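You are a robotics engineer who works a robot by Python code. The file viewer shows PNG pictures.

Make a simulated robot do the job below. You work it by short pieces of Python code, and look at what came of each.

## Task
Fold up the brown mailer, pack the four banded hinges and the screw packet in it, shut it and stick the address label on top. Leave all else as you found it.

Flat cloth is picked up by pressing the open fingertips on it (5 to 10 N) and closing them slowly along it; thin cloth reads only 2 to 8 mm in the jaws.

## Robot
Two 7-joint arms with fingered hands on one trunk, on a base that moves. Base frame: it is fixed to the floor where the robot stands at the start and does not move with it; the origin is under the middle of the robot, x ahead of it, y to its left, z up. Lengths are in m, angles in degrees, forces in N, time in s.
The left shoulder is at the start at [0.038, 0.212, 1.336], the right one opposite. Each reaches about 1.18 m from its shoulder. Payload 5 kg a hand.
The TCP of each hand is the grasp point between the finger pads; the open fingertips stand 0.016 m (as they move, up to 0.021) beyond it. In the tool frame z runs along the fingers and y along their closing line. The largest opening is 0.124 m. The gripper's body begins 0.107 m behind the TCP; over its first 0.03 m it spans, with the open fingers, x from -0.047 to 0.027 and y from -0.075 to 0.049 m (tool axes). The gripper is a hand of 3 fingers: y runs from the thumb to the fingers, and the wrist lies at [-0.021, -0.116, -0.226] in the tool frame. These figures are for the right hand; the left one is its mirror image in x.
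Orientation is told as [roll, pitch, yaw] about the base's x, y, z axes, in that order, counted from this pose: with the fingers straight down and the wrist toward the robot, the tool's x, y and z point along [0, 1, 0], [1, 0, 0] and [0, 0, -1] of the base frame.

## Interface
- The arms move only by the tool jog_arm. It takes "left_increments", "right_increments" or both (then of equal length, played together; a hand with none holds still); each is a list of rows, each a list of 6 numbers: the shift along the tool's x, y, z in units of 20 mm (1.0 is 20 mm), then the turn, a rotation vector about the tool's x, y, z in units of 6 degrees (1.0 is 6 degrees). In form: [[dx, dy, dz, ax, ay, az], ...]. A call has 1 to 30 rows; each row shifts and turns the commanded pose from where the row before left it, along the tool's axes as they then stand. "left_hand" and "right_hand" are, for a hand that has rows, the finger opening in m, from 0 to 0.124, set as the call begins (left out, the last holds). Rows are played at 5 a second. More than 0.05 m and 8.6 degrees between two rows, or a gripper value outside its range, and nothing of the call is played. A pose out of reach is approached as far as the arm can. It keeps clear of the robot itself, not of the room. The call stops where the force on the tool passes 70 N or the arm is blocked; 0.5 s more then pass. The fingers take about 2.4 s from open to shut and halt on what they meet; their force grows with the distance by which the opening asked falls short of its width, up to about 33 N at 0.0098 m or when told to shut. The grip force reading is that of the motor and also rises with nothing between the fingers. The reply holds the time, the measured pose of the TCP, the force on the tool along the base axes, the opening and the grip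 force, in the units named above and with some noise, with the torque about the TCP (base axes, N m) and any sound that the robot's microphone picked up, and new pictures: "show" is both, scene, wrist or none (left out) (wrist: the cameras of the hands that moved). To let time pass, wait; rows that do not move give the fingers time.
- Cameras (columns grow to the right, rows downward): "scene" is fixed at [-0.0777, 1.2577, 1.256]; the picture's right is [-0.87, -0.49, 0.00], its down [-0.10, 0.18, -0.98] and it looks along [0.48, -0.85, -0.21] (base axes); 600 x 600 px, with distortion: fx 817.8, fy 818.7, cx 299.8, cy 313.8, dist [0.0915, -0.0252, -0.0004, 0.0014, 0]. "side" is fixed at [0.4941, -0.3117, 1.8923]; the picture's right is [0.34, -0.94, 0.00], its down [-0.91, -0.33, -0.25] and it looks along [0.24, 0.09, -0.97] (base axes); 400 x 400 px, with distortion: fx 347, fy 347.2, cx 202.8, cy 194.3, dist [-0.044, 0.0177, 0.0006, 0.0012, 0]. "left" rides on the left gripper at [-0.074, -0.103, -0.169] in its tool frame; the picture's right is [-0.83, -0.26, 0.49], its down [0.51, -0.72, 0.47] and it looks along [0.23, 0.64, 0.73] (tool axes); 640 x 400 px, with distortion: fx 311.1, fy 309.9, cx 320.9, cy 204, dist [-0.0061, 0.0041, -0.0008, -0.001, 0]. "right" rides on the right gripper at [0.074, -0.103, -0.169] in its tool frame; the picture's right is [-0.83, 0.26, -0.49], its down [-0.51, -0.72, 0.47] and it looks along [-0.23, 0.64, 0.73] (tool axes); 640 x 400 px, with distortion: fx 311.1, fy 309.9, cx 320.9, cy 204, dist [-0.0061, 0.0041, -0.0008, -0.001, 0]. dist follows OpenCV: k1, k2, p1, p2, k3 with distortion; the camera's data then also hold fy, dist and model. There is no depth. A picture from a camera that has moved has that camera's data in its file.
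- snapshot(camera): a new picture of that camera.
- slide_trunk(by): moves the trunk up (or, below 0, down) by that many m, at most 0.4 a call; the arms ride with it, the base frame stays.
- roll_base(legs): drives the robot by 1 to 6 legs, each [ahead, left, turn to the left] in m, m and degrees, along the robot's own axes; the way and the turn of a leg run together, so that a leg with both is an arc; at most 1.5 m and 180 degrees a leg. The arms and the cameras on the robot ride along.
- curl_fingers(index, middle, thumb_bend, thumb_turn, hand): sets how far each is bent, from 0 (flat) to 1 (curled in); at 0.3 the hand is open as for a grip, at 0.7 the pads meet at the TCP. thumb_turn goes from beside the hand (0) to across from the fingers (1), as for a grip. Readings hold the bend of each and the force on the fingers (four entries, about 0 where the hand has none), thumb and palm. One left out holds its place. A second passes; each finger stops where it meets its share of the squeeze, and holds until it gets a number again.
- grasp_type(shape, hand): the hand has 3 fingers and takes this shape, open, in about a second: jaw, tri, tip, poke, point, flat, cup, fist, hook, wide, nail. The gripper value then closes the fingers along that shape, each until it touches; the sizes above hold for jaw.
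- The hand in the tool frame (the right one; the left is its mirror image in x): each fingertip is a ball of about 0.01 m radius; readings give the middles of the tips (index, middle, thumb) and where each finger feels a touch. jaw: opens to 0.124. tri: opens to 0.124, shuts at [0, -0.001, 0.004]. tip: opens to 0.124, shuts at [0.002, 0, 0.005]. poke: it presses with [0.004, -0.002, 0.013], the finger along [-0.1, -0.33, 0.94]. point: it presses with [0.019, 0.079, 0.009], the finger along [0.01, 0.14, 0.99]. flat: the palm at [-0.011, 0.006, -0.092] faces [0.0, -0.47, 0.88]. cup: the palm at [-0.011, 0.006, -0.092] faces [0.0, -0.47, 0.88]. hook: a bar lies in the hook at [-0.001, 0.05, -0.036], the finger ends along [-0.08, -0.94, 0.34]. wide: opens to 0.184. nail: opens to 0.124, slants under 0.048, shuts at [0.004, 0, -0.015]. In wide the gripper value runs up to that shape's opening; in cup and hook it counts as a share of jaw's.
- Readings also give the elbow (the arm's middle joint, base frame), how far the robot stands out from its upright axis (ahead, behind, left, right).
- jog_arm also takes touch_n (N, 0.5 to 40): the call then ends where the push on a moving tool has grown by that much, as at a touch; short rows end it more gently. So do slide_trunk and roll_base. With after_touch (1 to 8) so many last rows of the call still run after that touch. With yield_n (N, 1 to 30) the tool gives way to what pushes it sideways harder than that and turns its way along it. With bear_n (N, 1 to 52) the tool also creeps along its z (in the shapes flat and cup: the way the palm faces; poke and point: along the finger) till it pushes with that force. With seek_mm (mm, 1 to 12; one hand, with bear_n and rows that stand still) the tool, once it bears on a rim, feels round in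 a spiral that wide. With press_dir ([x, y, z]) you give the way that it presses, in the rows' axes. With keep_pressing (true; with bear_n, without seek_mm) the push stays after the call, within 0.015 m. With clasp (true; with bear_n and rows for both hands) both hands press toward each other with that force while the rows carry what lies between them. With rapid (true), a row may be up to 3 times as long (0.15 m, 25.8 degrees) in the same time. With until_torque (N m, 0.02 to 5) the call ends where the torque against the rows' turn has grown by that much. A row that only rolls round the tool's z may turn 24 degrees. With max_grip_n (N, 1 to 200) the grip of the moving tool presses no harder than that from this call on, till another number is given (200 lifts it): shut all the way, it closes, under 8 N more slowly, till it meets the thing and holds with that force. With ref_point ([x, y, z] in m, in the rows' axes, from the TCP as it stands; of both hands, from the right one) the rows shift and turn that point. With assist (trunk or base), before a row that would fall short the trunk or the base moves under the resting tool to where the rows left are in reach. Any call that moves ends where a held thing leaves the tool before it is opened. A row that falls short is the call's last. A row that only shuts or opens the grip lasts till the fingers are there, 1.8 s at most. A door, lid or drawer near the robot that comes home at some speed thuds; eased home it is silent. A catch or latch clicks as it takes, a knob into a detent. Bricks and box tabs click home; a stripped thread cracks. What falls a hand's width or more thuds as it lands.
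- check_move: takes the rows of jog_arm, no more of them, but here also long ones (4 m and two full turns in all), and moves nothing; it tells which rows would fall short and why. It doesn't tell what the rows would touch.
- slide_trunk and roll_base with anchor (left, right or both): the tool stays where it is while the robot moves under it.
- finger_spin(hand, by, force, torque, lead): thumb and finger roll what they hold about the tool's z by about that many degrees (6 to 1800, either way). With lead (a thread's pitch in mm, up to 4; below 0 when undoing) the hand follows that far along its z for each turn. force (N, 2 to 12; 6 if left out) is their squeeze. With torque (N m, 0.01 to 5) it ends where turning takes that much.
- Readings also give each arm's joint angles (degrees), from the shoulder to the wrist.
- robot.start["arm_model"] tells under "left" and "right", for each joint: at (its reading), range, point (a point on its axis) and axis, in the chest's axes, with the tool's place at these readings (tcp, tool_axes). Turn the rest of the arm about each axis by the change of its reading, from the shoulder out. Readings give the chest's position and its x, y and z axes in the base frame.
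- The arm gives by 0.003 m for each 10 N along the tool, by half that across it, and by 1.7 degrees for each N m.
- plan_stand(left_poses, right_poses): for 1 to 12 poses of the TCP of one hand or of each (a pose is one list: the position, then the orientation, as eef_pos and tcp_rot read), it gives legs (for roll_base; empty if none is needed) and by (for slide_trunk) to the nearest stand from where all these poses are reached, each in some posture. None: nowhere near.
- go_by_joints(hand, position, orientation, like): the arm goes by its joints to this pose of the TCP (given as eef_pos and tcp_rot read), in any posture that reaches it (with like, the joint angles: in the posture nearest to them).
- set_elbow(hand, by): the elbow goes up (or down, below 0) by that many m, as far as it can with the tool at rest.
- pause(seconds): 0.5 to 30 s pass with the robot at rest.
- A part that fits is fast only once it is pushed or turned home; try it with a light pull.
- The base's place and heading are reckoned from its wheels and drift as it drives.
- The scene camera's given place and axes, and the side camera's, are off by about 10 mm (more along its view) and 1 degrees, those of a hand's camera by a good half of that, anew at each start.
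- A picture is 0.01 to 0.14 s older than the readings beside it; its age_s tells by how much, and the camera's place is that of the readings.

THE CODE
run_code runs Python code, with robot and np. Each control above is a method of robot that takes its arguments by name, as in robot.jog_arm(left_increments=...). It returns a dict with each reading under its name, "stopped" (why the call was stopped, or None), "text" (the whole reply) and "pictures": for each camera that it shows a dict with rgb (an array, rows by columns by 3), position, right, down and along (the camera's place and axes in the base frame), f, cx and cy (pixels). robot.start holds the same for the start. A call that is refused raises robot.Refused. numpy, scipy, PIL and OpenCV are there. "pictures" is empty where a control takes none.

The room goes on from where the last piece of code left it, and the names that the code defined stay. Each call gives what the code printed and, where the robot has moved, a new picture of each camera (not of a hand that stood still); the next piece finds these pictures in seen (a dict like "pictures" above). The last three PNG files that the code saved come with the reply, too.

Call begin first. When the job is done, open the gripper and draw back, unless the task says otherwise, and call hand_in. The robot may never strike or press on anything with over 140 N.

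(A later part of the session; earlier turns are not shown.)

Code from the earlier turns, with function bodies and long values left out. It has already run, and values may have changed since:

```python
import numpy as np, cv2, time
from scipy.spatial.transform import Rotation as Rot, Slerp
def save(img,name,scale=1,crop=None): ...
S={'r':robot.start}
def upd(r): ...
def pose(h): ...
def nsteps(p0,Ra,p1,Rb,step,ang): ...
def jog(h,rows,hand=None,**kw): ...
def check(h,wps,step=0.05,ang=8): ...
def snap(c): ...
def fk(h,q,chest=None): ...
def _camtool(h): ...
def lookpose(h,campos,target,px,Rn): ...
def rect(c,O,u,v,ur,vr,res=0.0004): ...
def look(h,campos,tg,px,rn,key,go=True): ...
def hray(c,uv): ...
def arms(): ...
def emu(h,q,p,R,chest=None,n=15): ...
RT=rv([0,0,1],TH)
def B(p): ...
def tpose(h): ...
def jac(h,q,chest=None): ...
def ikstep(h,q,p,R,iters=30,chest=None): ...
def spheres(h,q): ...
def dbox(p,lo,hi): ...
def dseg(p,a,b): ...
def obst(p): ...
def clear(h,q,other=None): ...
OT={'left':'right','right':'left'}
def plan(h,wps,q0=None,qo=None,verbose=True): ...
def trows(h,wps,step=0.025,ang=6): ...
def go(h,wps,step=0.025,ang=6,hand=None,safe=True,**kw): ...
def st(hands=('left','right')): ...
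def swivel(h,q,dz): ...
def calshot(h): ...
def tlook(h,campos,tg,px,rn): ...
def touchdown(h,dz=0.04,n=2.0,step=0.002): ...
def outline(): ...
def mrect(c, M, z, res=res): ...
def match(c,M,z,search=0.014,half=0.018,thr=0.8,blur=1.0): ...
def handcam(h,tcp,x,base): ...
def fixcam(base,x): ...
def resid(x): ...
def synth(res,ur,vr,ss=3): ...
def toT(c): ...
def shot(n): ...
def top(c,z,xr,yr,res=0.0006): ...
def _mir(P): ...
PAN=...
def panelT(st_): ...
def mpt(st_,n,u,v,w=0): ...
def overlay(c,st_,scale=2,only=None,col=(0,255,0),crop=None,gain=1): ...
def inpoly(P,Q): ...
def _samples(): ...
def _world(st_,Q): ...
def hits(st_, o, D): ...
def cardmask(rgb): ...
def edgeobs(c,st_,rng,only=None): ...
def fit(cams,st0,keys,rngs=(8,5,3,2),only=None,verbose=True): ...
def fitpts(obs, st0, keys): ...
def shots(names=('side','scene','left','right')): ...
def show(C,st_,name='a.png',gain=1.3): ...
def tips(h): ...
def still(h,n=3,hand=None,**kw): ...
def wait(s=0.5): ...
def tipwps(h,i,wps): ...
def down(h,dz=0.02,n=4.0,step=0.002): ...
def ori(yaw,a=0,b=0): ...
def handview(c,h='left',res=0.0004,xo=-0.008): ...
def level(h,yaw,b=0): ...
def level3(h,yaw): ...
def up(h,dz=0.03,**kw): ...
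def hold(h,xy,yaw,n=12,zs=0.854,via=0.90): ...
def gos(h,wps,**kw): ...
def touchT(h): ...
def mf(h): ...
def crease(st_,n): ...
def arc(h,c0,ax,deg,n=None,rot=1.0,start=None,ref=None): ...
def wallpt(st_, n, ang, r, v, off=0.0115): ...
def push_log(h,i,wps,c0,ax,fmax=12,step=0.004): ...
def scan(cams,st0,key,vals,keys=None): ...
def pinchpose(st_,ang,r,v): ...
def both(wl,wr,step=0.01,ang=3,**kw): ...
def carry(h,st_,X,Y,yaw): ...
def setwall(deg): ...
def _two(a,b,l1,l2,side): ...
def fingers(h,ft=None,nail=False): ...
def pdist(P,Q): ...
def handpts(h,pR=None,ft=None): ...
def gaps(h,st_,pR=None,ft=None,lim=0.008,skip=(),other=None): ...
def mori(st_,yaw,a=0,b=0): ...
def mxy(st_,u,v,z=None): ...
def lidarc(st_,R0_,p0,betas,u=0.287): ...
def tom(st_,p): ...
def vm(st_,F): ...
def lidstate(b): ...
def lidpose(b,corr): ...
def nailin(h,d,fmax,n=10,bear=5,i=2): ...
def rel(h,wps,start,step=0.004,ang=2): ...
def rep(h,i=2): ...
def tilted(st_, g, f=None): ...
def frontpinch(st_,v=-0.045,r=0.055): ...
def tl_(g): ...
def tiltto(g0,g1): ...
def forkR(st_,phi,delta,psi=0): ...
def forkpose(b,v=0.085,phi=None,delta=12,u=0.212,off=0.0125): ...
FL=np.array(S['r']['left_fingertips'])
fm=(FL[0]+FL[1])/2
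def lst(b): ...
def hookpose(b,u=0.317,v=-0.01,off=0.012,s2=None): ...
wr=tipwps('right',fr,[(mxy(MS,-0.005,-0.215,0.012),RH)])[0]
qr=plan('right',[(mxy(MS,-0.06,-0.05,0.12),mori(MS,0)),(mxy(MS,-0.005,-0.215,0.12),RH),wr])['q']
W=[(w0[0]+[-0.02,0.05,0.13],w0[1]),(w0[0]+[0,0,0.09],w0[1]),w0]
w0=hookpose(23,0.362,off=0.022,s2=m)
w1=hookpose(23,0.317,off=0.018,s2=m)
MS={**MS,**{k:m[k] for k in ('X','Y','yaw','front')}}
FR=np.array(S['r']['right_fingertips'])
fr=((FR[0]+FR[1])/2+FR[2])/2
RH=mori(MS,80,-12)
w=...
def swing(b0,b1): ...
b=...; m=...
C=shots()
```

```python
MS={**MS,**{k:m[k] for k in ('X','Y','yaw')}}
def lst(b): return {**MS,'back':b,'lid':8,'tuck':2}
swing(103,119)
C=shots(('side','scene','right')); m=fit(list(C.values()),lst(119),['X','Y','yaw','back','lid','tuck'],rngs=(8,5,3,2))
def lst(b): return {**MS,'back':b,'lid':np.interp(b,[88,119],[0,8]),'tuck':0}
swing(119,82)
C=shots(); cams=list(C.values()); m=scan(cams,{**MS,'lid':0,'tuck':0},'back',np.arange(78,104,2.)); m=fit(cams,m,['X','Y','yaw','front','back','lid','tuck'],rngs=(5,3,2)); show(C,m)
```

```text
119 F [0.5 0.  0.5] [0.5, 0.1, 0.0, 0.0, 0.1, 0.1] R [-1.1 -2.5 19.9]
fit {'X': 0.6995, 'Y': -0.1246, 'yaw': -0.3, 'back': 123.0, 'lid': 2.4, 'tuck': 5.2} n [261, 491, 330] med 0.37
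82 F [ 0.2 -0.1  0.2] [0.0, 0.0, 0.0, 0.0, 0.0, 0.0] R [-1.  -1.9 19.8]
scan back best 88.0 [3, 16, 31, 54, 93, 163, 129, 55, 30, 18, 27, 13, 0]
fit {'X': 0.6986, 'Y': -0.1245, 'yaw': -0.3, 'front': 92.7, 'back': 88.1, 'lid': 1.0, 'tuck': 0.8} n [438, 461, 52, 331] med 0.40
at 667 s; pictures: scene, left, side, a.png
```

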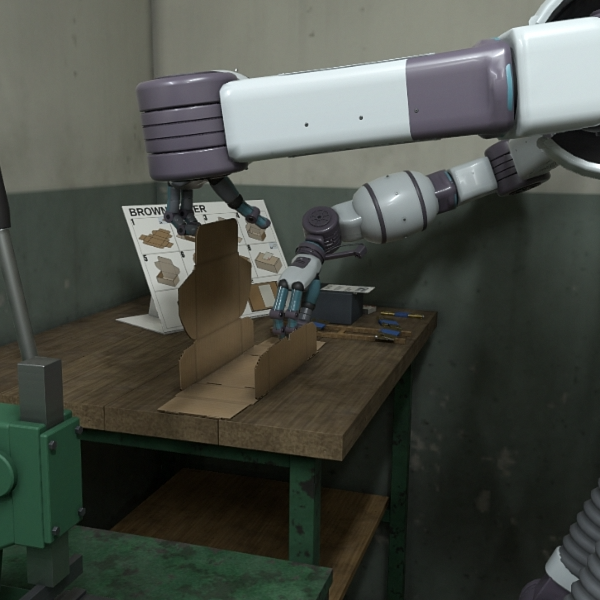

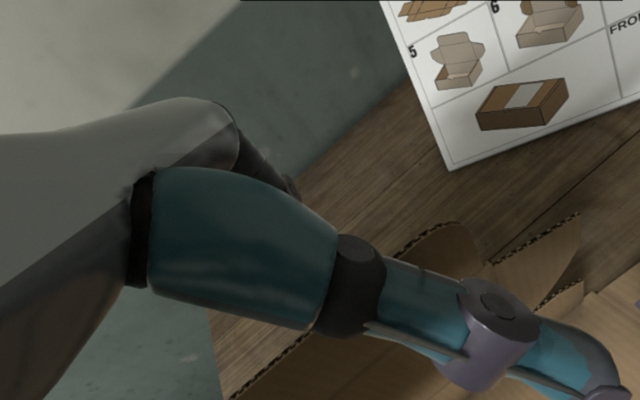

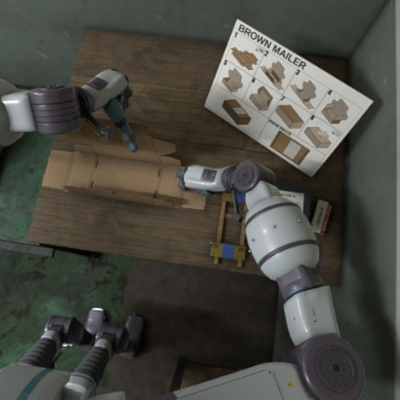

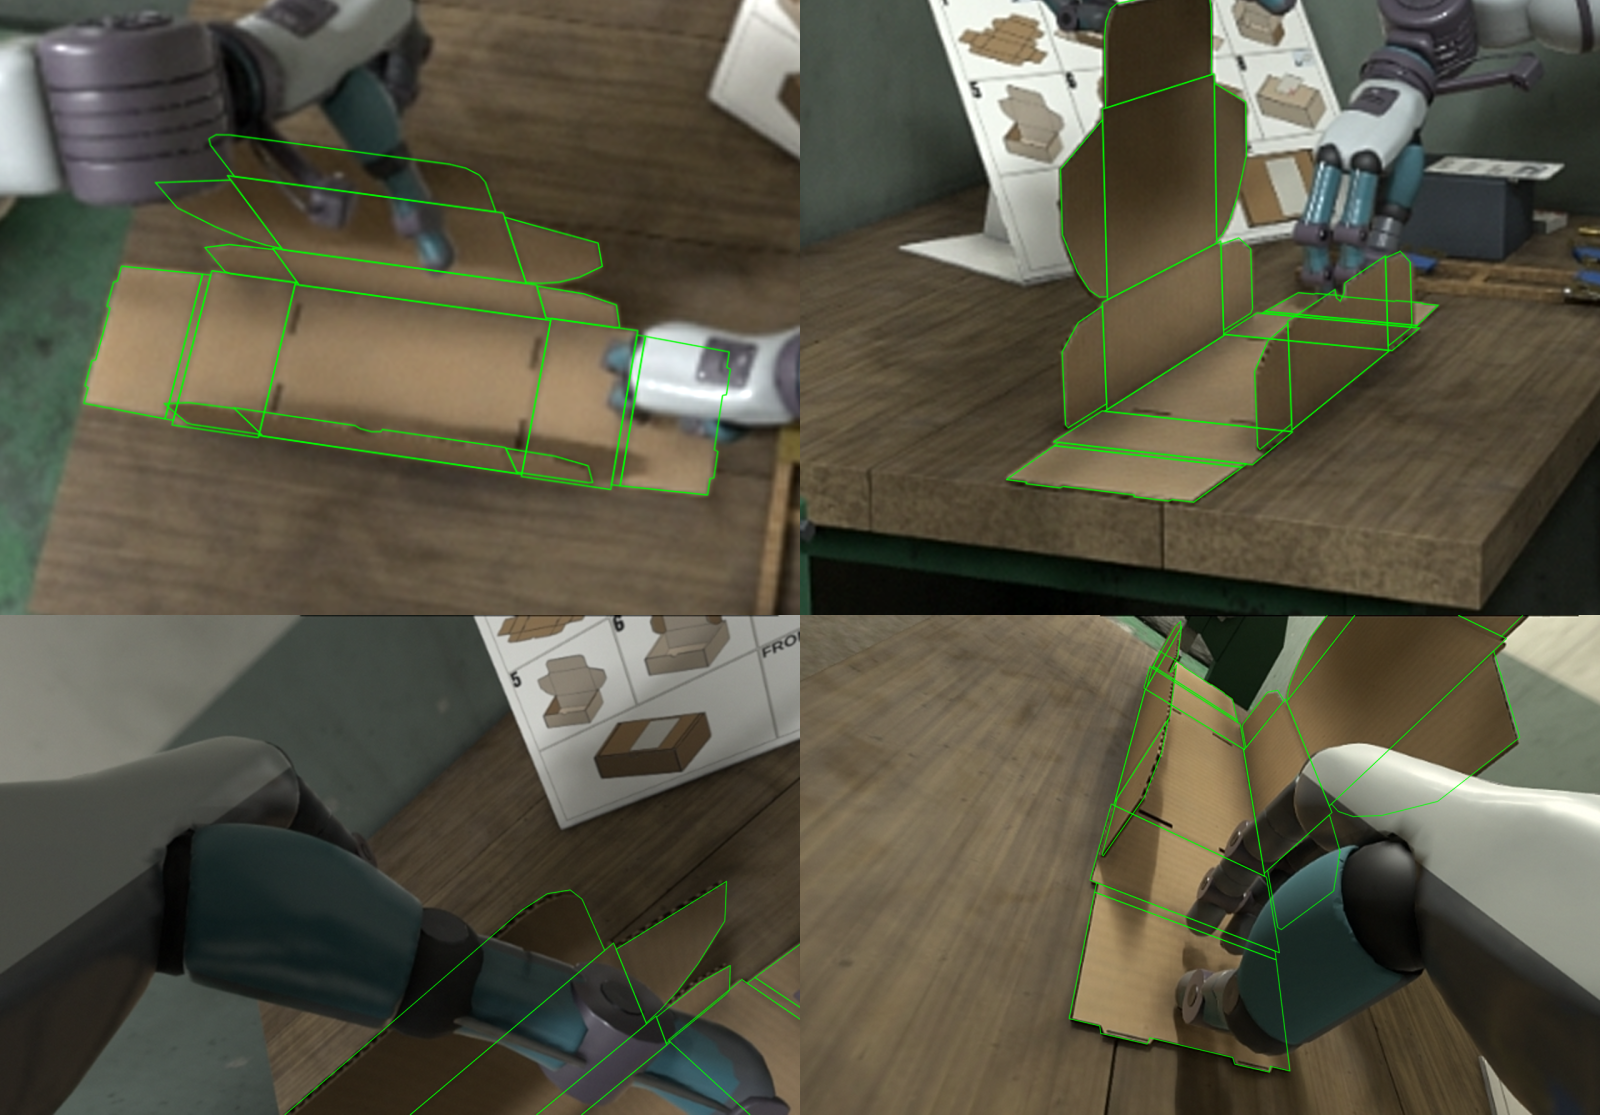

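```python
MS={**m,'lid':1.0,'tuck':0.5}
p,R=tpose('left'); gos('left',[(p+[0.0,0,0.05],R),(p+[-0.05,0.16,0.05],mori(MS,-45,-8))])
upd(robot.grasp_type(shape='point',hand='left')); wait(1); print(S['r']['left_fingertips'])
go('left',[(mxy(MS,-0.05,0.16,0.17),mori(MS,-70,-8))]); wait(0.5); FL=np.array(S['r']['left_fingertips']); print(FL)
up('right',0.11); still('right',4,0.04); FR=np.array(S['r']['right_fingertips']); fr=((FR[0]+FR[1])/2+FR[2])/2
RH=level3('right',80+MS['yaw']); w=tipwps('right',fr,[(mxy(MS,0.0,-0.04,0.12),RH),(mxy(MS,0.0,-0.04,0.022),RH)])
print([gaps('right',MS,x,lim=0.02) for x in w]); gos('right',w,step=0.02); down('right',0.02,3); still('right',6,bear_n=18,keep_pressing=True); st(('right',))
C=shots(); MS=fit(list(C.values()),MS,['X','Y','yaw','front','back'],rngs=(5,3,2))
def earpose(h,st_,n,ang,R,ft,r=0.042,z=0.036,off=0.0115):
    s=1 if n[-1]=='L' else -1; f=-1 if n[0]=='f' else 1
    p=mpt({**st_,n:ang},n,f*(0.0658+z),s*(0.105+r),-off); return (p-R@ft,R)
RE=mori(MS,-72,-8)
for n in ('fearL','bearL'):
    W=[]
    for a in (-15,0,30,60,90,122):
        w=earpose('left',MS,n,a,RE,FL[0]); W.append(w); print(n,a,gaps('left',{**MS,n:max(a,0),'fearL':90 if n=='bearL' else max(a,0)},w,lim=0.01,other=handpts('right')))
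    plan('left',W)
```

```text
[[-0.0192, 0.078, -0.0006], [0.0139, -0.009, -0.0693], [-0.0229, 0.0379, -0.0336]]
[[-0.0186  0.077   0.0001]
 [ 0.0139 -0.009  -0.0693]
 [-0.0229  0.0379 -0.0336]]
[{}, {'floor': ('midtip', 10)}]
touched tips z [0.8954 0.8963 0.9018] F [0.7394 0.6279 3.6   ] [0.1, 0.0, 0.0, 0.0, 3.4, 0.0]
t=686.4 stop=None
  R p=[ 0.6961 -0.1635  0.9012] rpy=[-0.7  4.6 78.9] F=[ 0.6  2.2 15.5] w=0.0398 g=0.2 ff=[0.0, 0.1, 0.1, 0.0, 17.5, 0.0] el=[ 0.4  -0.58  1.2 ] q=[75, 56, -77, 109, 87, -55, -34]
  extra: {'right_still pressing with': 18, 'right_touch': [None, None, [0.0044, -0.0295, 0.0113]]}
fit {'X': 0.7081, 'Y': -0.1237, 'yaw': 1.3, 'front': 90.4, 'back': 90.7} n [101, 198, 56, 46] med 0.62
fearL -15 {'fearL': ('idx2', 9)}
fearL 0 {'fearL': ('idx2', -2)}
fearL 30 {'fearL': ('idx2', -2)}
fearL 60 {'fearL': ('idx2', -3)}
fearL 90 {'fearL': ('idx2', -3)}
fearL 122 {'fearL': ('idx2', -2)}
plan left: err 0.0000 room 0.061 ('fore', 'press') other 0.122 ('palm', 'palm') jmarg 19(j4) q=[81, 51, -92, 113, 73, -33, -9] elbow=[0.44 0.57 1.2 ]
bearL -15 {'bearL': ('thbtip', 8)}
bearL 0 {'bearL': ('idx1', -1)}
bearL 30 {'bearL': ('idx2', -1)}
bearL 60 {'bearL': ('idx2', -2)}
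bearL 90 {'bearL': ('idx2', -3)}
bearL 122 {'bearL': ('idx2', -3), 'dustL': ('mid0', 5)}
plan left: err 0.0000 room 0.013 ('fore', 'press') other 0.123 ('palm', 'palm') jmarg 24(j4) q=[82, 48, -90, 106, 81, -33, -18] elbow=[0.46 0.55 1.2 ]
at 686 s; pictures: scene, right, left, side
```

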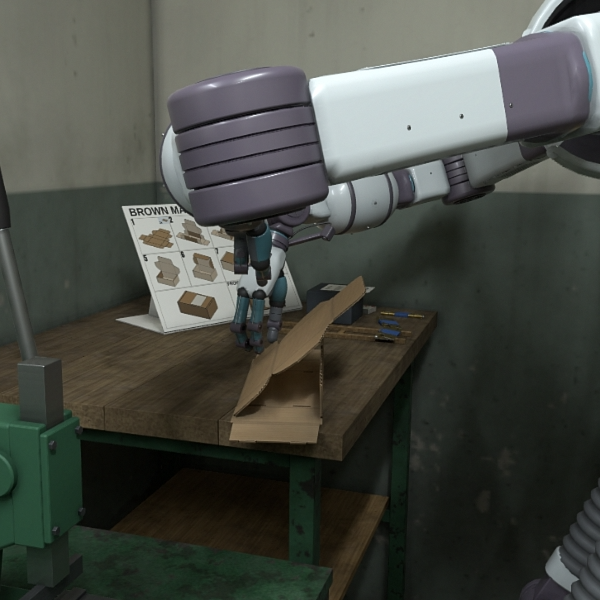

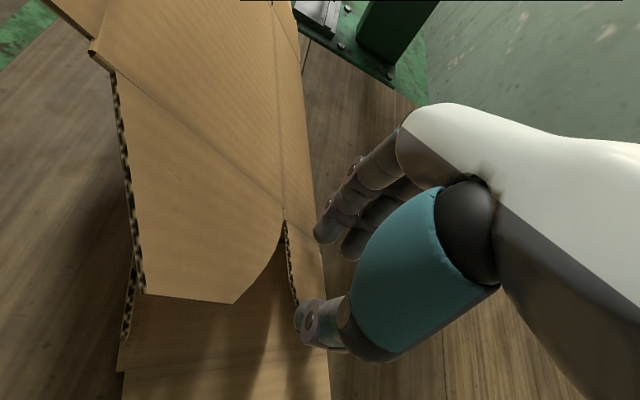

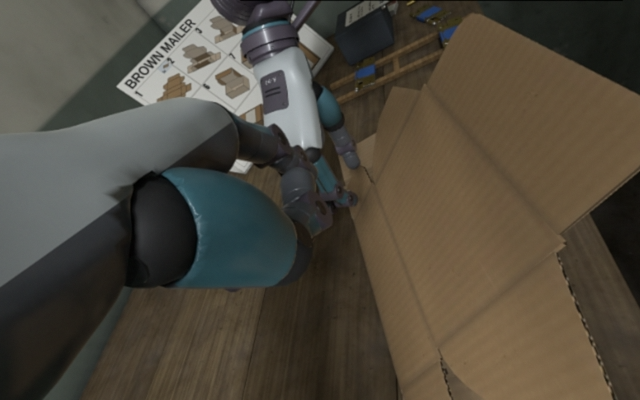

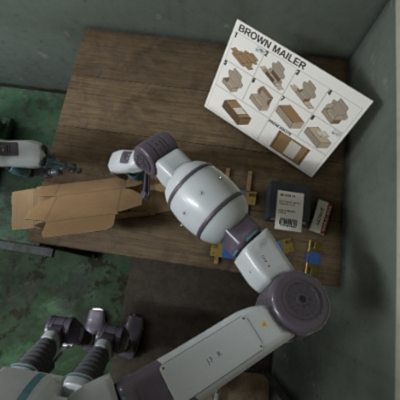

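```python
C=shots()
save(C['side']['rgb'],'a.png',6,(0,130,200,280)); save(C['scene']['rgb'],'b.png',6,(200,260,400,460)); save(np.vstack([C['left']['rgb'],C['right']['rgb']]),'c.png',1.7)
print(touchT('right'),tips('right'),tips('left'))
```

```text
[None, None, [0.6861, -0.1924, 0.8922]] [[ 0.6934 -0.1327  0.8932]
 [ 0.7159 -0.1382  0.8942]
 [ 0.6901 -0.1942  0.8995]] [[ 0.6562 -0.0427  1.033 ]
 [ 0.6552  0.0569  1.0899]
 [ 0.6376 -0.0036  1.0607]]
at 686 s; pictures: a.png, b.png, c.png
```

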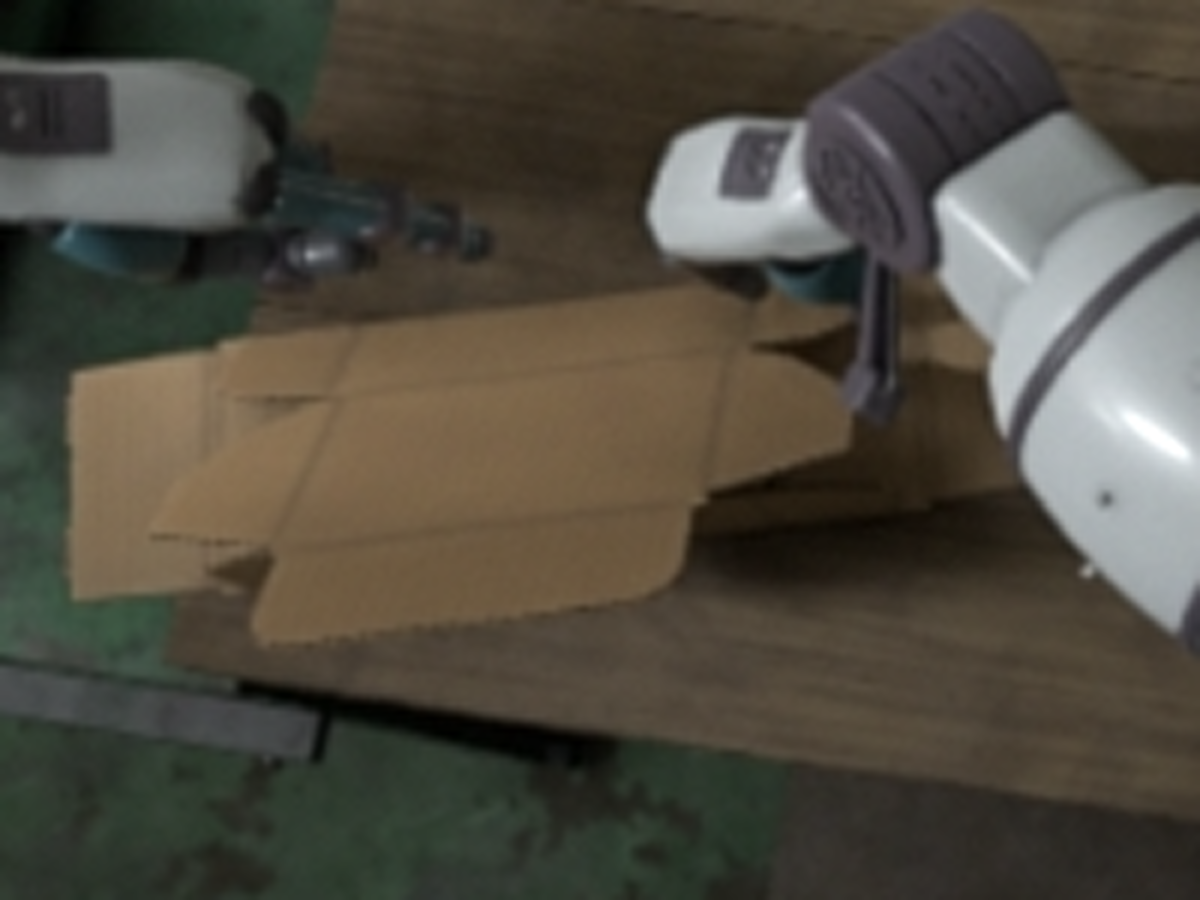

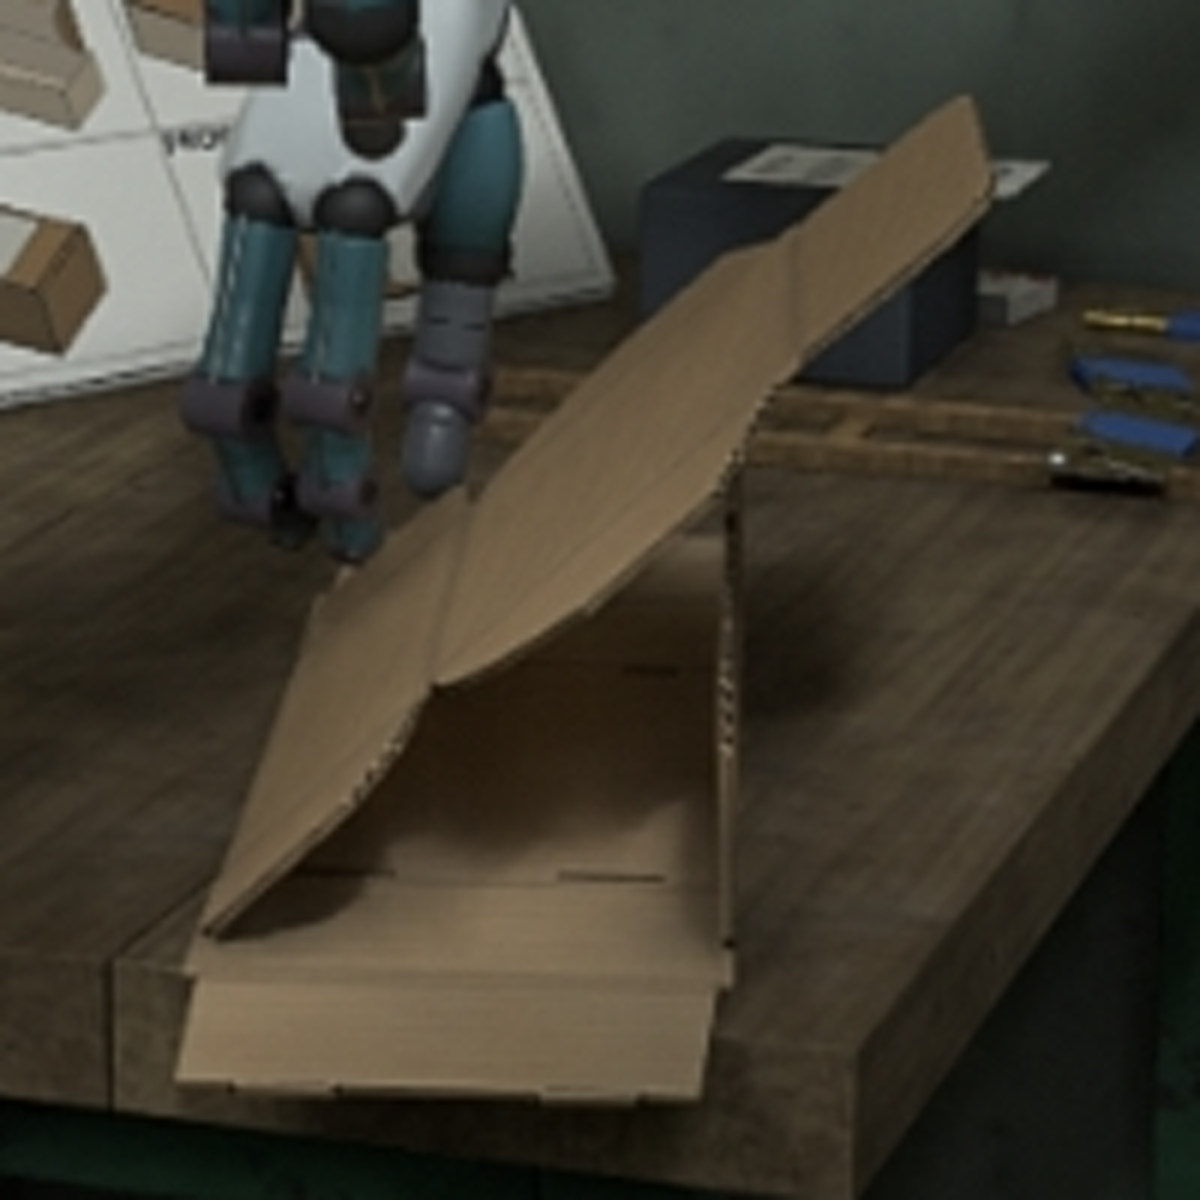

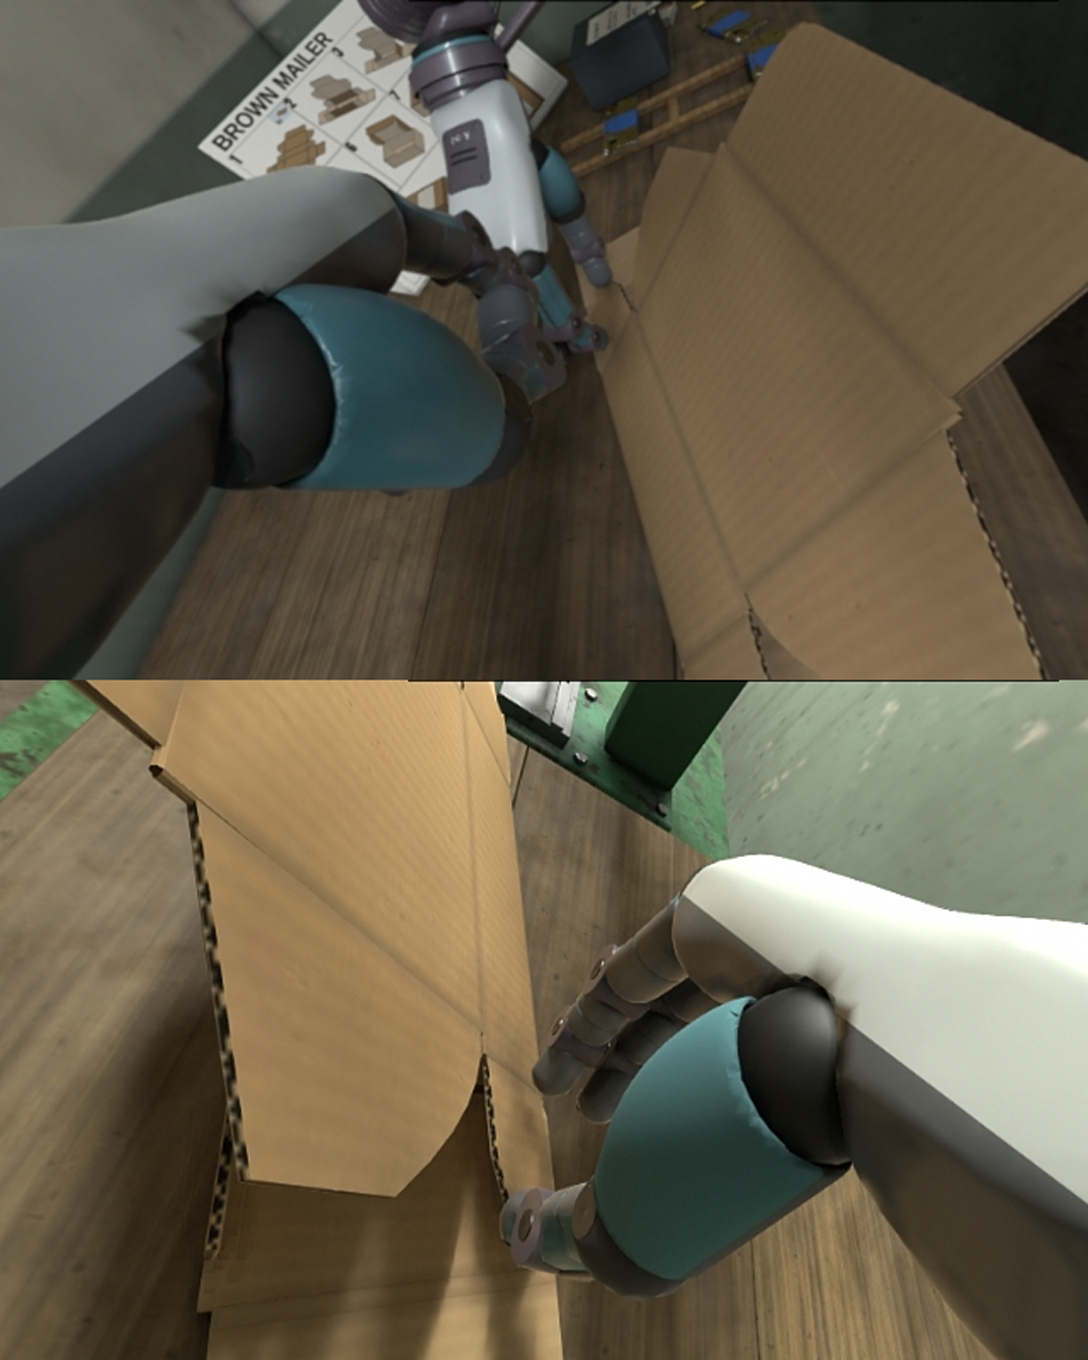

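```python
f6=lambda x,y,x0,y0:(x0+x/6-0.42,y0+y/6-0.42)
obs=[(C['side'],'innerL',(-.0605,.258),f6(72,600,0,130)),(C['side'],'innerL',(.0605,.258),f6(72,374,0,130)),(C['side'],'sideL',(.0676,.181),f6(218,341,0,130)),(C['side'],'sideR',(-.0676,-.181),f6(930,508,0,130)),
     (C['scene'],'innerL',(-.0605,.258),f6(702,1095,200,260)),(C['scene'],'innerL',(.0605,.258),f6(175,1080,200,260)),(C['scene'],'lid',(.1394,.097),f6(435,684,200,260)),(C['scene'],'lid',(.2674,.097),f6(803,358,200,260)),(C['side'],'lid',(.2674,-.097),f6(707,498,0,130))]
m=fitpts(obs,{**MS,'X':0.6,'Y':-0.04,'yaw':15,'back':138,'front':92},['X','Y','yaw','back','lid'])
m=fit(list(C.values()),m,['X','Y','yaw','front','back','lid','tuck','bearR'],rngs=(5,3,2)); print(tom(m,touchT('right')[2]), gaps('left',{**m,'back':108},lim=0.04))
p,R=tpose('right'); go('right',[(p+[0.005,0,0.012],R),(p+[0.06,0,0.03],R),(p+[0.08,-0.03,0.13],R)],step=0.008); st()
C=shots(); cams=list(C.values()); m=scan(cams,{**m,'lid':0,'tuck':0,'bearR':0},'back',np.arange(95,140,3.)); m=fit(cams,m,['X','Y','yaw','front','back','lid','tuck'],rngs=(8,5,3,2)); show(C,m)
```

```text
fitpts {'X': 0.6164, 'Y': -0.0451, 'yaw': 15.5, 'back': 136.3, 'lid': 0.2} [ 0.5  0.4  0.8  0.1  0.7  0.4  0.3  0.2 -0.1  0.8  0.4  1.  -0.2  0.2 -0.9  0.7 -0.4  0.3]
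fit {'X': 0.6174, 'Y': -0.0429, 'yaw': 15.5, 'front': 92.3, 'back': 136.2, 'lid': 1.4, 'tuck': 0.6, 'bearR': -2.3} n [292, 492, 153, 158] med 0.42
[ 0.0263 -0.1625  0.0402] {'lid': ('thb2', 17), 'tuck': ('thb2', 17), 'dustL': ('thb1', 36)}
t=691.7 stop=None
  L p=[0.6503 0.0341 1.0215] rpy=[  0.   -7.7 -70.6] F=[-0.8 -0.4  0.9] w=0.1190 g=0.1 ff=[0.0, 0.1, 0.0, 0.0, 0.0, 0.0] el=[0.44 0.58 1.25] q=[90, 54, -86, 124, 77, -43, 0]
  R p=[ 0.7771 -0.1986  1.0228] rpy=[-0.2  4.  78.9] F=[0.3 0.4 0.3] w=0.0408 g=0.1 ff=[0.0, 0.1, 0.1, 0.1, 0.0, 0.0] el=[ 0.43 -0.58  1.24] q=[85, 54, -71, 100, 98, -67, -40]
scan back best 113.0 [171, 189, 256, 287, 238, 370, 380, 301, 230, 165, 128, 84, 4, 0, 7]
fit {'X': 0.6151, 'Y': -0.044, 'yaw': 14.0, 'front': 91.6, 'back': 109.2, 'lid': 1.8, 'tuck': 2.3} n [423, 329, 382, 266] med 0.47
at 692 s; pictures: scene, right, side, a.png
```

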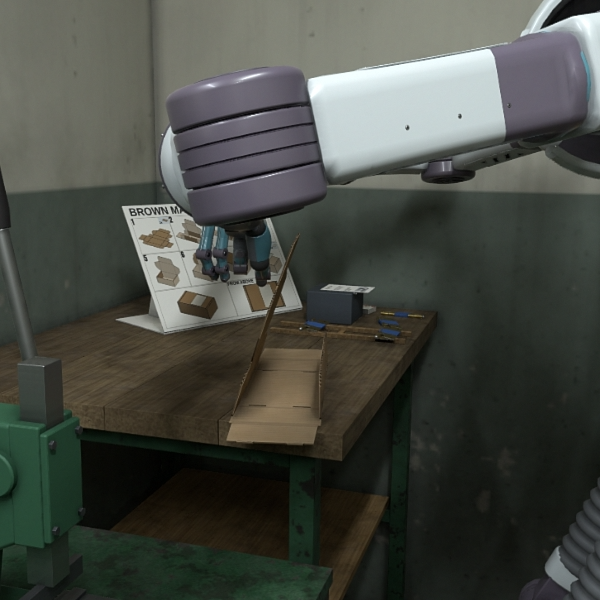

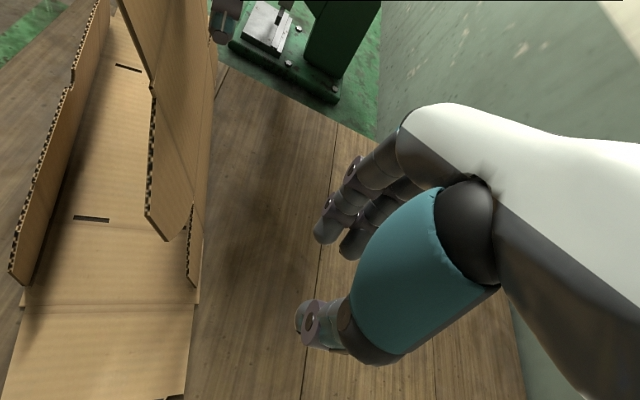

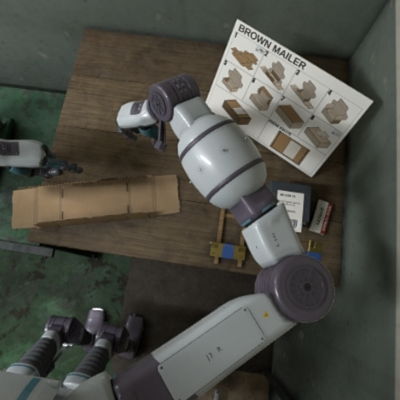

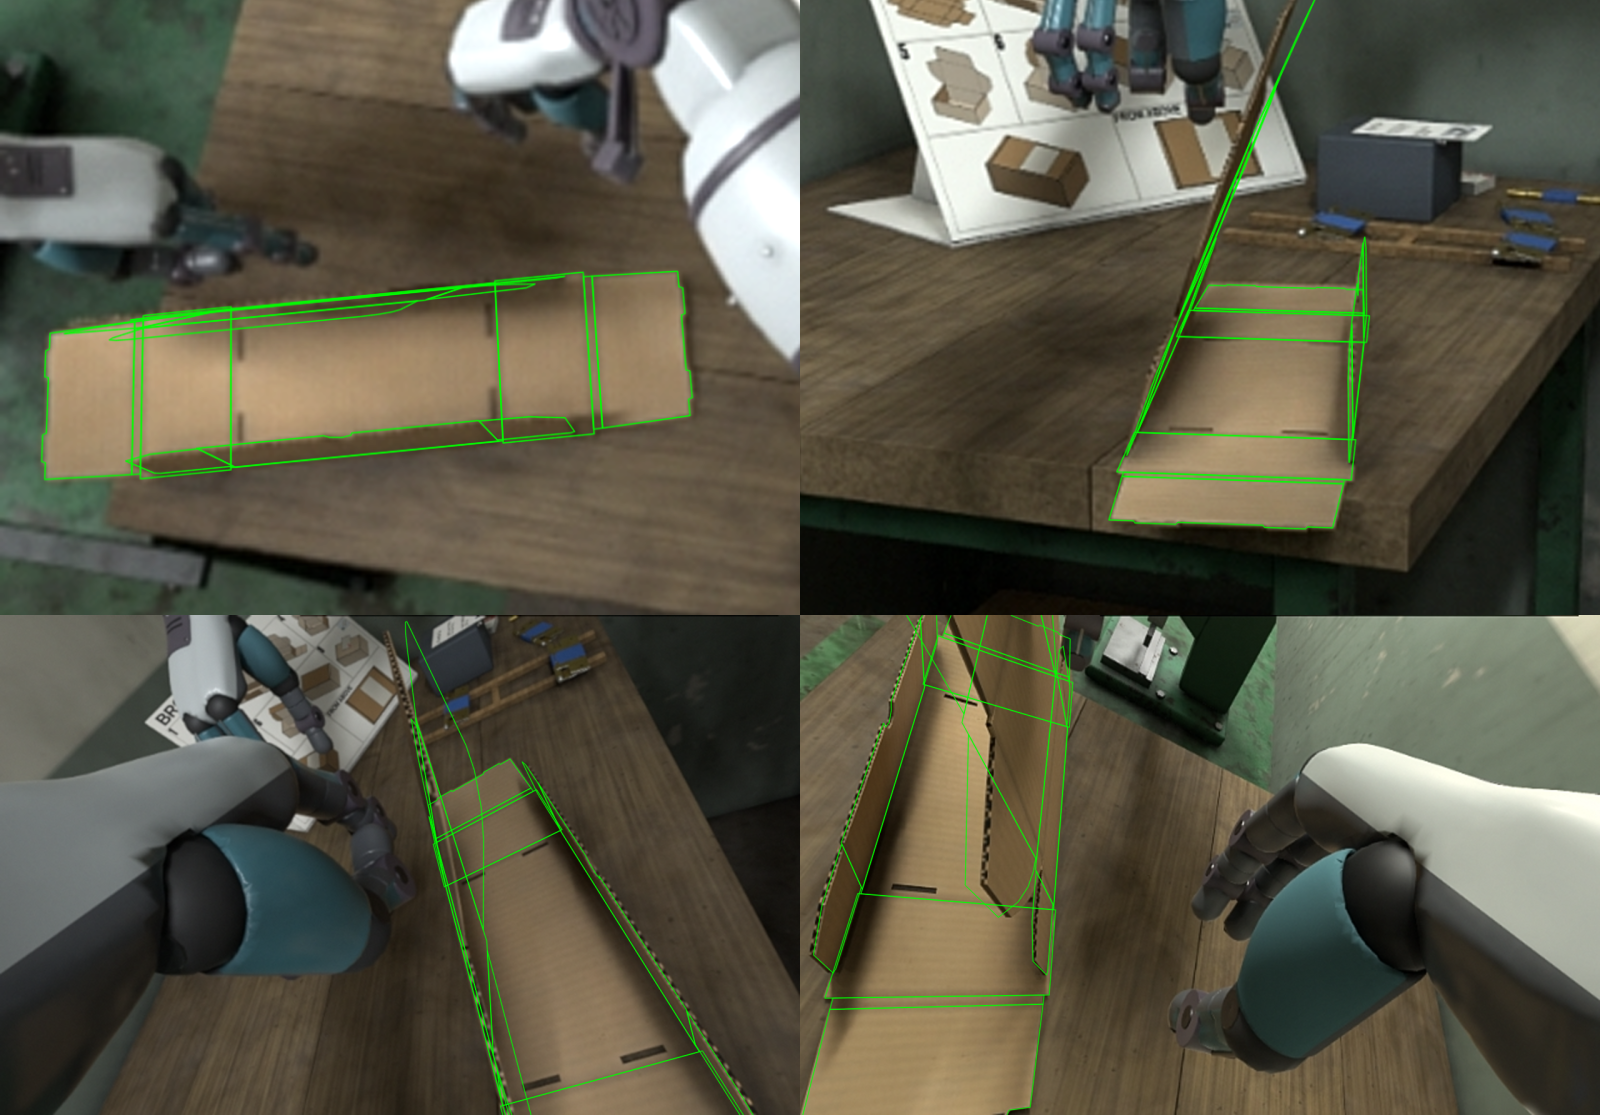

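```python
lib8=r'''
def pathgap(h,wps,st_,ft=None,skip=(),only_not=(),start=None,q0=None):
    p,R=tpose(h) if start is None else start; F=fingers(h,ft); N=[f[0] for f in F]; L=np.array([f[1] for f in F]); rr=np.array([f[2] for f in F])
    use=np.array([not any(n.startswith(s) for s in skip) for n in N]); T=panelT(st_); oth=handpts(OT[h]); best=(9,); bo=(9,); bt=(9,)
    q=np.array(S['r'][h+'_joint angles'] if q0 is None else q0,float)
    for k,(a,A) in enumerate(wps):
        a=p if a is None else np.array(a); A=R if A is None else A; n=nsteps(p,R,a,A,0.01,4); w=Rot.from_matrix(R.T@A).as_rotvec()
        for i in range(1,n+1):
            pi=p+(a-p)*i/n; Ri=R@Rot.from_rotvec(w*i/n).as_matrix(); X=L@Ri.T+pi; names=list(N); r_=rr; u=use
            if i%3==0 or i==n:
                q,e=ikstep(h,q,B(pi),RT@Ri); sp=[s for s in spheres(h,q) if s[0] in('fore','elbow','wrist')]
                X=np.r_[X,[s[1] for s in sp]]; r_=np.r_[rr,[s[2] for s in sp]]; names+=[s[0] for s in sp]; u=np.r_[use,[True]*len(sp)]
            for nm,(Rp,t) in T.items():
                if nm in only_not: continue
                d=np.where(u,pdist(PAN[nm][3],(X-t)@Rp+[0,0,0.001])-r_-0.001,9); j=d.argmin()
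                if d[j]<best[0]: best=(round(float(d[j]),4),names[j],nm,k)
            D=np.linalg.norm(X[:,None]-oth[1][None],axis=2)-r_[:,None]-oth[2][None]; a_,b_=np.unravel_index(D.argmin(),D.shape)
            if D[a_,b_]<bo[0]: bo=(round(float(D[a_,b_]),4),names[a_],oth[0][b_],k)
            for j in range(len(N)):
                if not use[j]: continue
                if j%2==0 or N[j].endswith('tip'):
                    o=obst(X[j]); kk=min(o,key=o.get); d=o[kk]-rr[j]
                    if d<bt[0]: bt=(round(float(d),4),N[j],kk,k)
        p,R=a,A
    return best,bo,bt
def free(h,wps,margin=0.008,st_=None,skip=(),only_not=(),step=0.02,ang=6,tmargin=0.003,dry=False,**kw):
    g=pathgap(h,wps,MS if st_ is None else st_,skip=skip,only_not=only_not)
    if dry: print('gaps card',g[0],'hand',g[1],'room',g[2]); plan(h,wps); return
    if g[0][0]<margin or g[1][0]<0.008 or g[2][0]<tmargin:
        print('gaps card',g[0],'hand',g[1],'room',g[2]); raise RuntimeError('path too close')
    for w in wps:
        r=go(h,[w],step=step,ang=ang,**kw)
        if r['stopped']: raise RuntimeError(r['stopped'])
    return r
def refit(keys=('X','Y','yaw'),rngs=(6,4,2),names=('side','scene','left','right'),st0=None):
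    global MS,C
    C=shots(names); MS=fit(list(C.values()),MS if st0 is None else st0,list(keys),rngs=rngs); return MS
def midtip(h):
    t=np.array(S['r'][h+'_fingertips']); return ((t[0]+t[1])/2+t[2])/2
def press(h,n=18):
    z0=tips(h)[:,2].min(); r=down(h,z0-0.8645+0.004,3)
    assert abs(tips(h)[:,2].min()-0.8645)<0.004,'touch at the wrong height'
    still(h,6,bear_n=n,keep_pressing=True); st((h,))
'''
open('/workdir/lib8.py','w').write(lib8); exec(lib8)
MS=fit(cams,{**m,'back':107,'lid':0,'tuck':0,'front':94},['X','Y','yaw','front','back','lid','tuck'],rngs=(4,3,2))
RH=mori(MS,78,-8); fr=midtip('right')
wr=tipwps('right',fr,[(mxy(MS,0.09,-0.25,0.15),RH),(mxy(MS,-0.003,-0.225,0.12),RH),(mxy(MS,-0.003,-0.222,0.026),RH)])
free('right',wr,dry=True)
FL=np.array(S['r']['left_fingertips'])
def lidpush(b,R,u=0.245,v=0.05,off=0.0125): return (mpt({**MS,'back':b,'lid':0},'lid',u,v,off)-R@FL[0],R)
RP=mori(MS,-35,-12); p,R=tpose('left'); t=tips('left')[0]
wl=tipwps('left',0,[(mxy(MS,0.08,0.22,0.24),mori(MS,-70,0)),(mxy(MS,-0.06,0.20,0.22),mori(MS,-60,-5)),(mxy(MS,-0.06,0.10,0.19),RP)])+[lidpush(MS['back']+6,RP)]
print(tom(MS,t)); free('left',wl,dry=True)
for b in (107,90,68): print(gaps('left',{**MS,'back':b},lidpush(b,RP),lim=0.015))
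```

```text
fit {'X': 0.6151, 'Y': -0.0443, 'yaw': 14.0, 'front': 92.0, 'back': 106.7, 'lid': 1.6, 'tuck': 0.7} n [351, 470, 267, 319] med 0.41
gaps card (0.0038, 'mid1', 'dustR', 2) hand (0.1367, 'idx1', 'idx2', 0) room (0.0113, 'thbtip', 'table', 2)
plan right: err 0.0000 room 0.075 ('upper', 'rack') other 0.216 ('palm', 'palm') jmarg 37(j4) q=[65, 66, -69, 102, 115, -57, -75] elbow=[ 0.32 -0.63  1.2 ]
[ 0.042  -0.0099  0.1801]
gaps card (0.0113, 'idx2', 'lid', 3) hand (0.1396, 'idx2', 'idx1', 0) room (0.1515, 'idxtip', 'table', 3)
plan left: err 0.1344 room 0.145 ('fore', 'lever') other 0.212 ('palm', 'palm') jmarg 0(j2) q=[14, 7, -24, 143, 1, -90, 7] elbow=[0.16 0.26 0.86]
{'lid': ('idx2', -8), 'tuck': ('idx1', -6)}
{'lid': ('idx2', -2), 'tuck': ('idx2', -2)}
{'lid': ('idxtip', 0), 'tuck': ('idx2', 6)}
at 692 s; pictures: none, as the robot has not moved
```

```python
RH=mori(MS,78,-13)
wr=tipwps('right',fr,[(mxy(MS,0.09,-0.26,0.15),RH),(mxy(MS,-0.008,-0.235,0.12),RH),(mxy(MS,-0.008,-0.232,0.028),RH)])
free('right',wr,dry=True)
free('right',wr,margin=0.006); press('right',18)
t=tips('left')[0]; RP=mori(MS,-25,5)
free('left',tipwps('left',0,[(t+[0.04,0,0.03],tpose('left')[1]),(t+[0.06,0,0.14],mori(MS,-45,5))]))
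upd(robot.grasp_type(shape='jaw',hand='left')); still('left',6,0.06); FL=np.array(S['r']['left_fingertips']); print(FL)
refit()
def tuckfork(b,lid,u=0.312,v=0.03,off=0.012,a=None):
    R=mori(MS,-25,np.interp(b+lid,[60,107],[-12,8])); return (mpt({**MS,'back':b,'lid':lid},'tuck',u,v,off)-R@FL[2],R)
w1=tuckfork(MS['back'],1.5,off=0.028); w0=tuckfork(MS['back'],1.5,u=0.365,off=0.028)
free('left',[w0,w1],dry=True)
for b,l in ((107,1),(90,-4),(70,-6)): print(gaps('left',{**MS,'back':b,'lid':l},tuckfork(b,l),lim=0.015))
plan('left',[w0,w1,tuckfork(90,-4),tuckfork(70,-6)])
```

```text
gaps card (0.0098, 'thbtip', 'innerR', 2) hand (0.1381, 'idx1', 'idx2', 0) room (0.0107, 'thbtip', 'table', 2)
plan right: err 0.0000 room 0.072 ('upper', 'rack') other 0.211 ('palm', 'palm') jmarg 39(j4) q=[62, 67, -66, 100, 122, -58, -81] elbow=[ 0.31 -0.63  1.2 ]
touched tips z [0.8757 0.8759 0.8633] F [-0.1873 -0.4404  0.32  ] [0.0, 0.1, 0.1, 0.0, 0.6, 0.0]
t=700.2 stop=None
  R p=[ 0.6632 -0.2698  0.8722] rpy=[  0.2 -12.   91.7] F=[-0.5 -4.  15.5] w=0.0406 g=0.0 ff=[0.0, 0.1, 0.0, 0.1, 16.8, 0.0] el=[ 0.31 -0.63  1.19] q=[62, 66, -66, 99, 120, -58, -80]
  extra: {'right_still pressing with': 18, 'right_touch': [None, None, [0.0019, -0.0338, 0.0148]]}
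[[-0.0079  0.0394  0.0056]
 [ 0.0152  0.039   0.0045]
 [-0.0002 -0.0409  0.0038]]
fit {'X': 0.6149, 'Y': -0.0445, 'yaw': 14.2} n [375, 468, 319, 313] med 0.54
gaps card (0.011, 'thb1', 'tuck', 1) hand (0.2006, 'idxtip', 'mid0', 1) room (0.2033, 'idxtip', 'table', 1)
plan left: err 0.0000 room 0.112 ('elbow', 'lever') other 0.249 ('palm', 'palm') jmarg 12(j4) q=[102, 33, -89, 131, 58, -90, 87] elbow=[0.56 0.45 1.31]
{'tuck': ('thb2', -3)}
{'tuck': ('thbtip', 2)}
{'tuck': ('thbtip', 2)}
plan left: err 0.0000 room 0.112 ('elbow', 'lever') other 0.249 ('palm', 'palm') jmarg 12(j4) q=[102, 39, -90, 118, 40, -74, 76] elbow=[0.53 0.49 1.31]
at 707 s; pictures: scene, right, left, side
```

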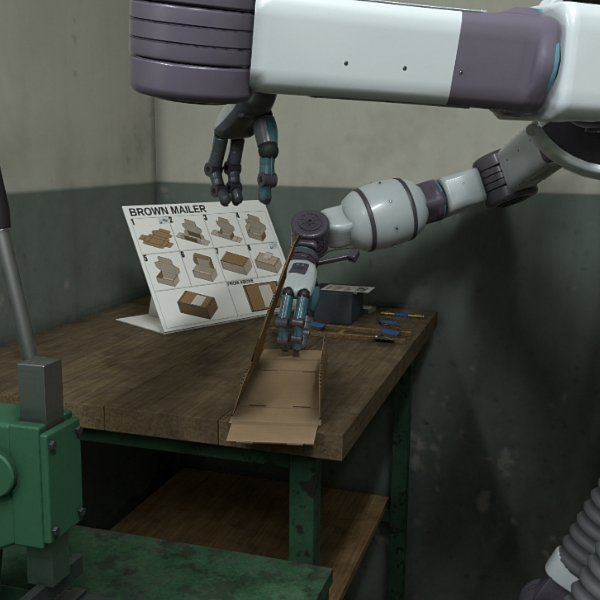

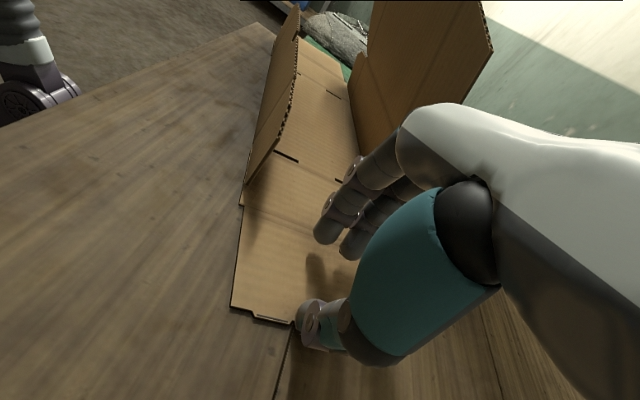

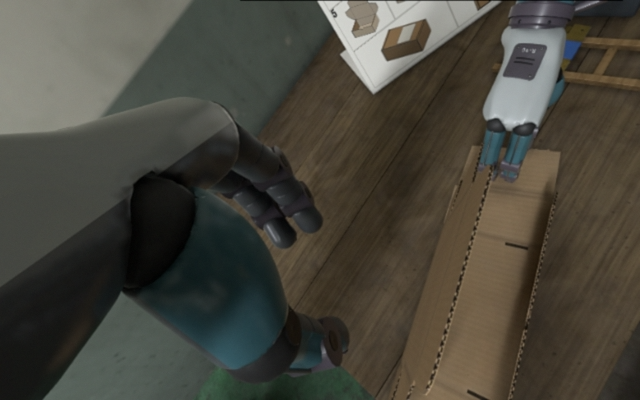

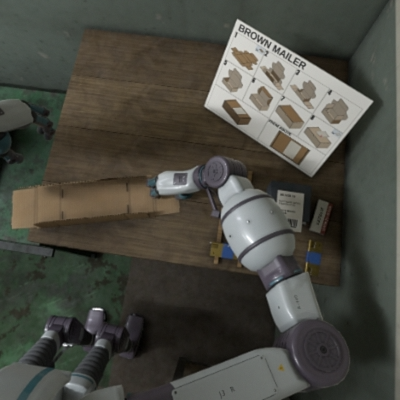

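```python
free('left',[w0,w1])
def backto(b1,b0=100):
    go('left',[tuckfork(x,np.interp(x,[70,100],[-6,0])) for x in np.linspace(b0,b1,8)],step=0.012,ang=3); still('left',4); print('F',vm(MS,mf('left')),S['r']['left_finger forces'])
    refit(('X','Y','yaw','back','lid','tuck'),(8,5,3,2),st0={**MS,'back':b1,'lid':-4})
    go('left',[tuckfork(x,0) for x in np.linspace(b1,94,6)],step=0.012,ang=3); wait(1); print(S['r']['left_finger forces'])
    C=shots(); m=scan(list(C.values()),{**MS,'lid':0.5,'tuck':0.5},'back',np.arange(78,104,2.))
    refit(('X','Y','yaw','front','back','lid','tuck'),(4,3,2),st0=m)
backto(74); show(C,MS)
```

```text
F [-0.2 -0.  -0.1] [0.1, 0.1, 0.0, 0.1, 0.3, 0.1]
fit {'X': 0.6142, 'Y': -0.0449, 'yaw': 13.7, 'back': 73.7, 'lid': -4.1, 'tuck': 2.3} n [378, 492, 76, 358] med 0.41
[0.0, 0.1, 0.1, 0.0, 0.0, 0.0]
scan back best 84.0 [9, 27, 55, 162, 131, 69, 16, 2, 0, 32, 38, 37, 22]
fit {'X': 0.614, 'Y': -0.045, 'yaw': 13.7, 'front': 92.9, 'back': 86.7, 'lid': -3.1, 'tuck': 1.2} n [376, 501, 163, 324] med 0.44
at 719 s; pictures: scene, left, side, a.png
```

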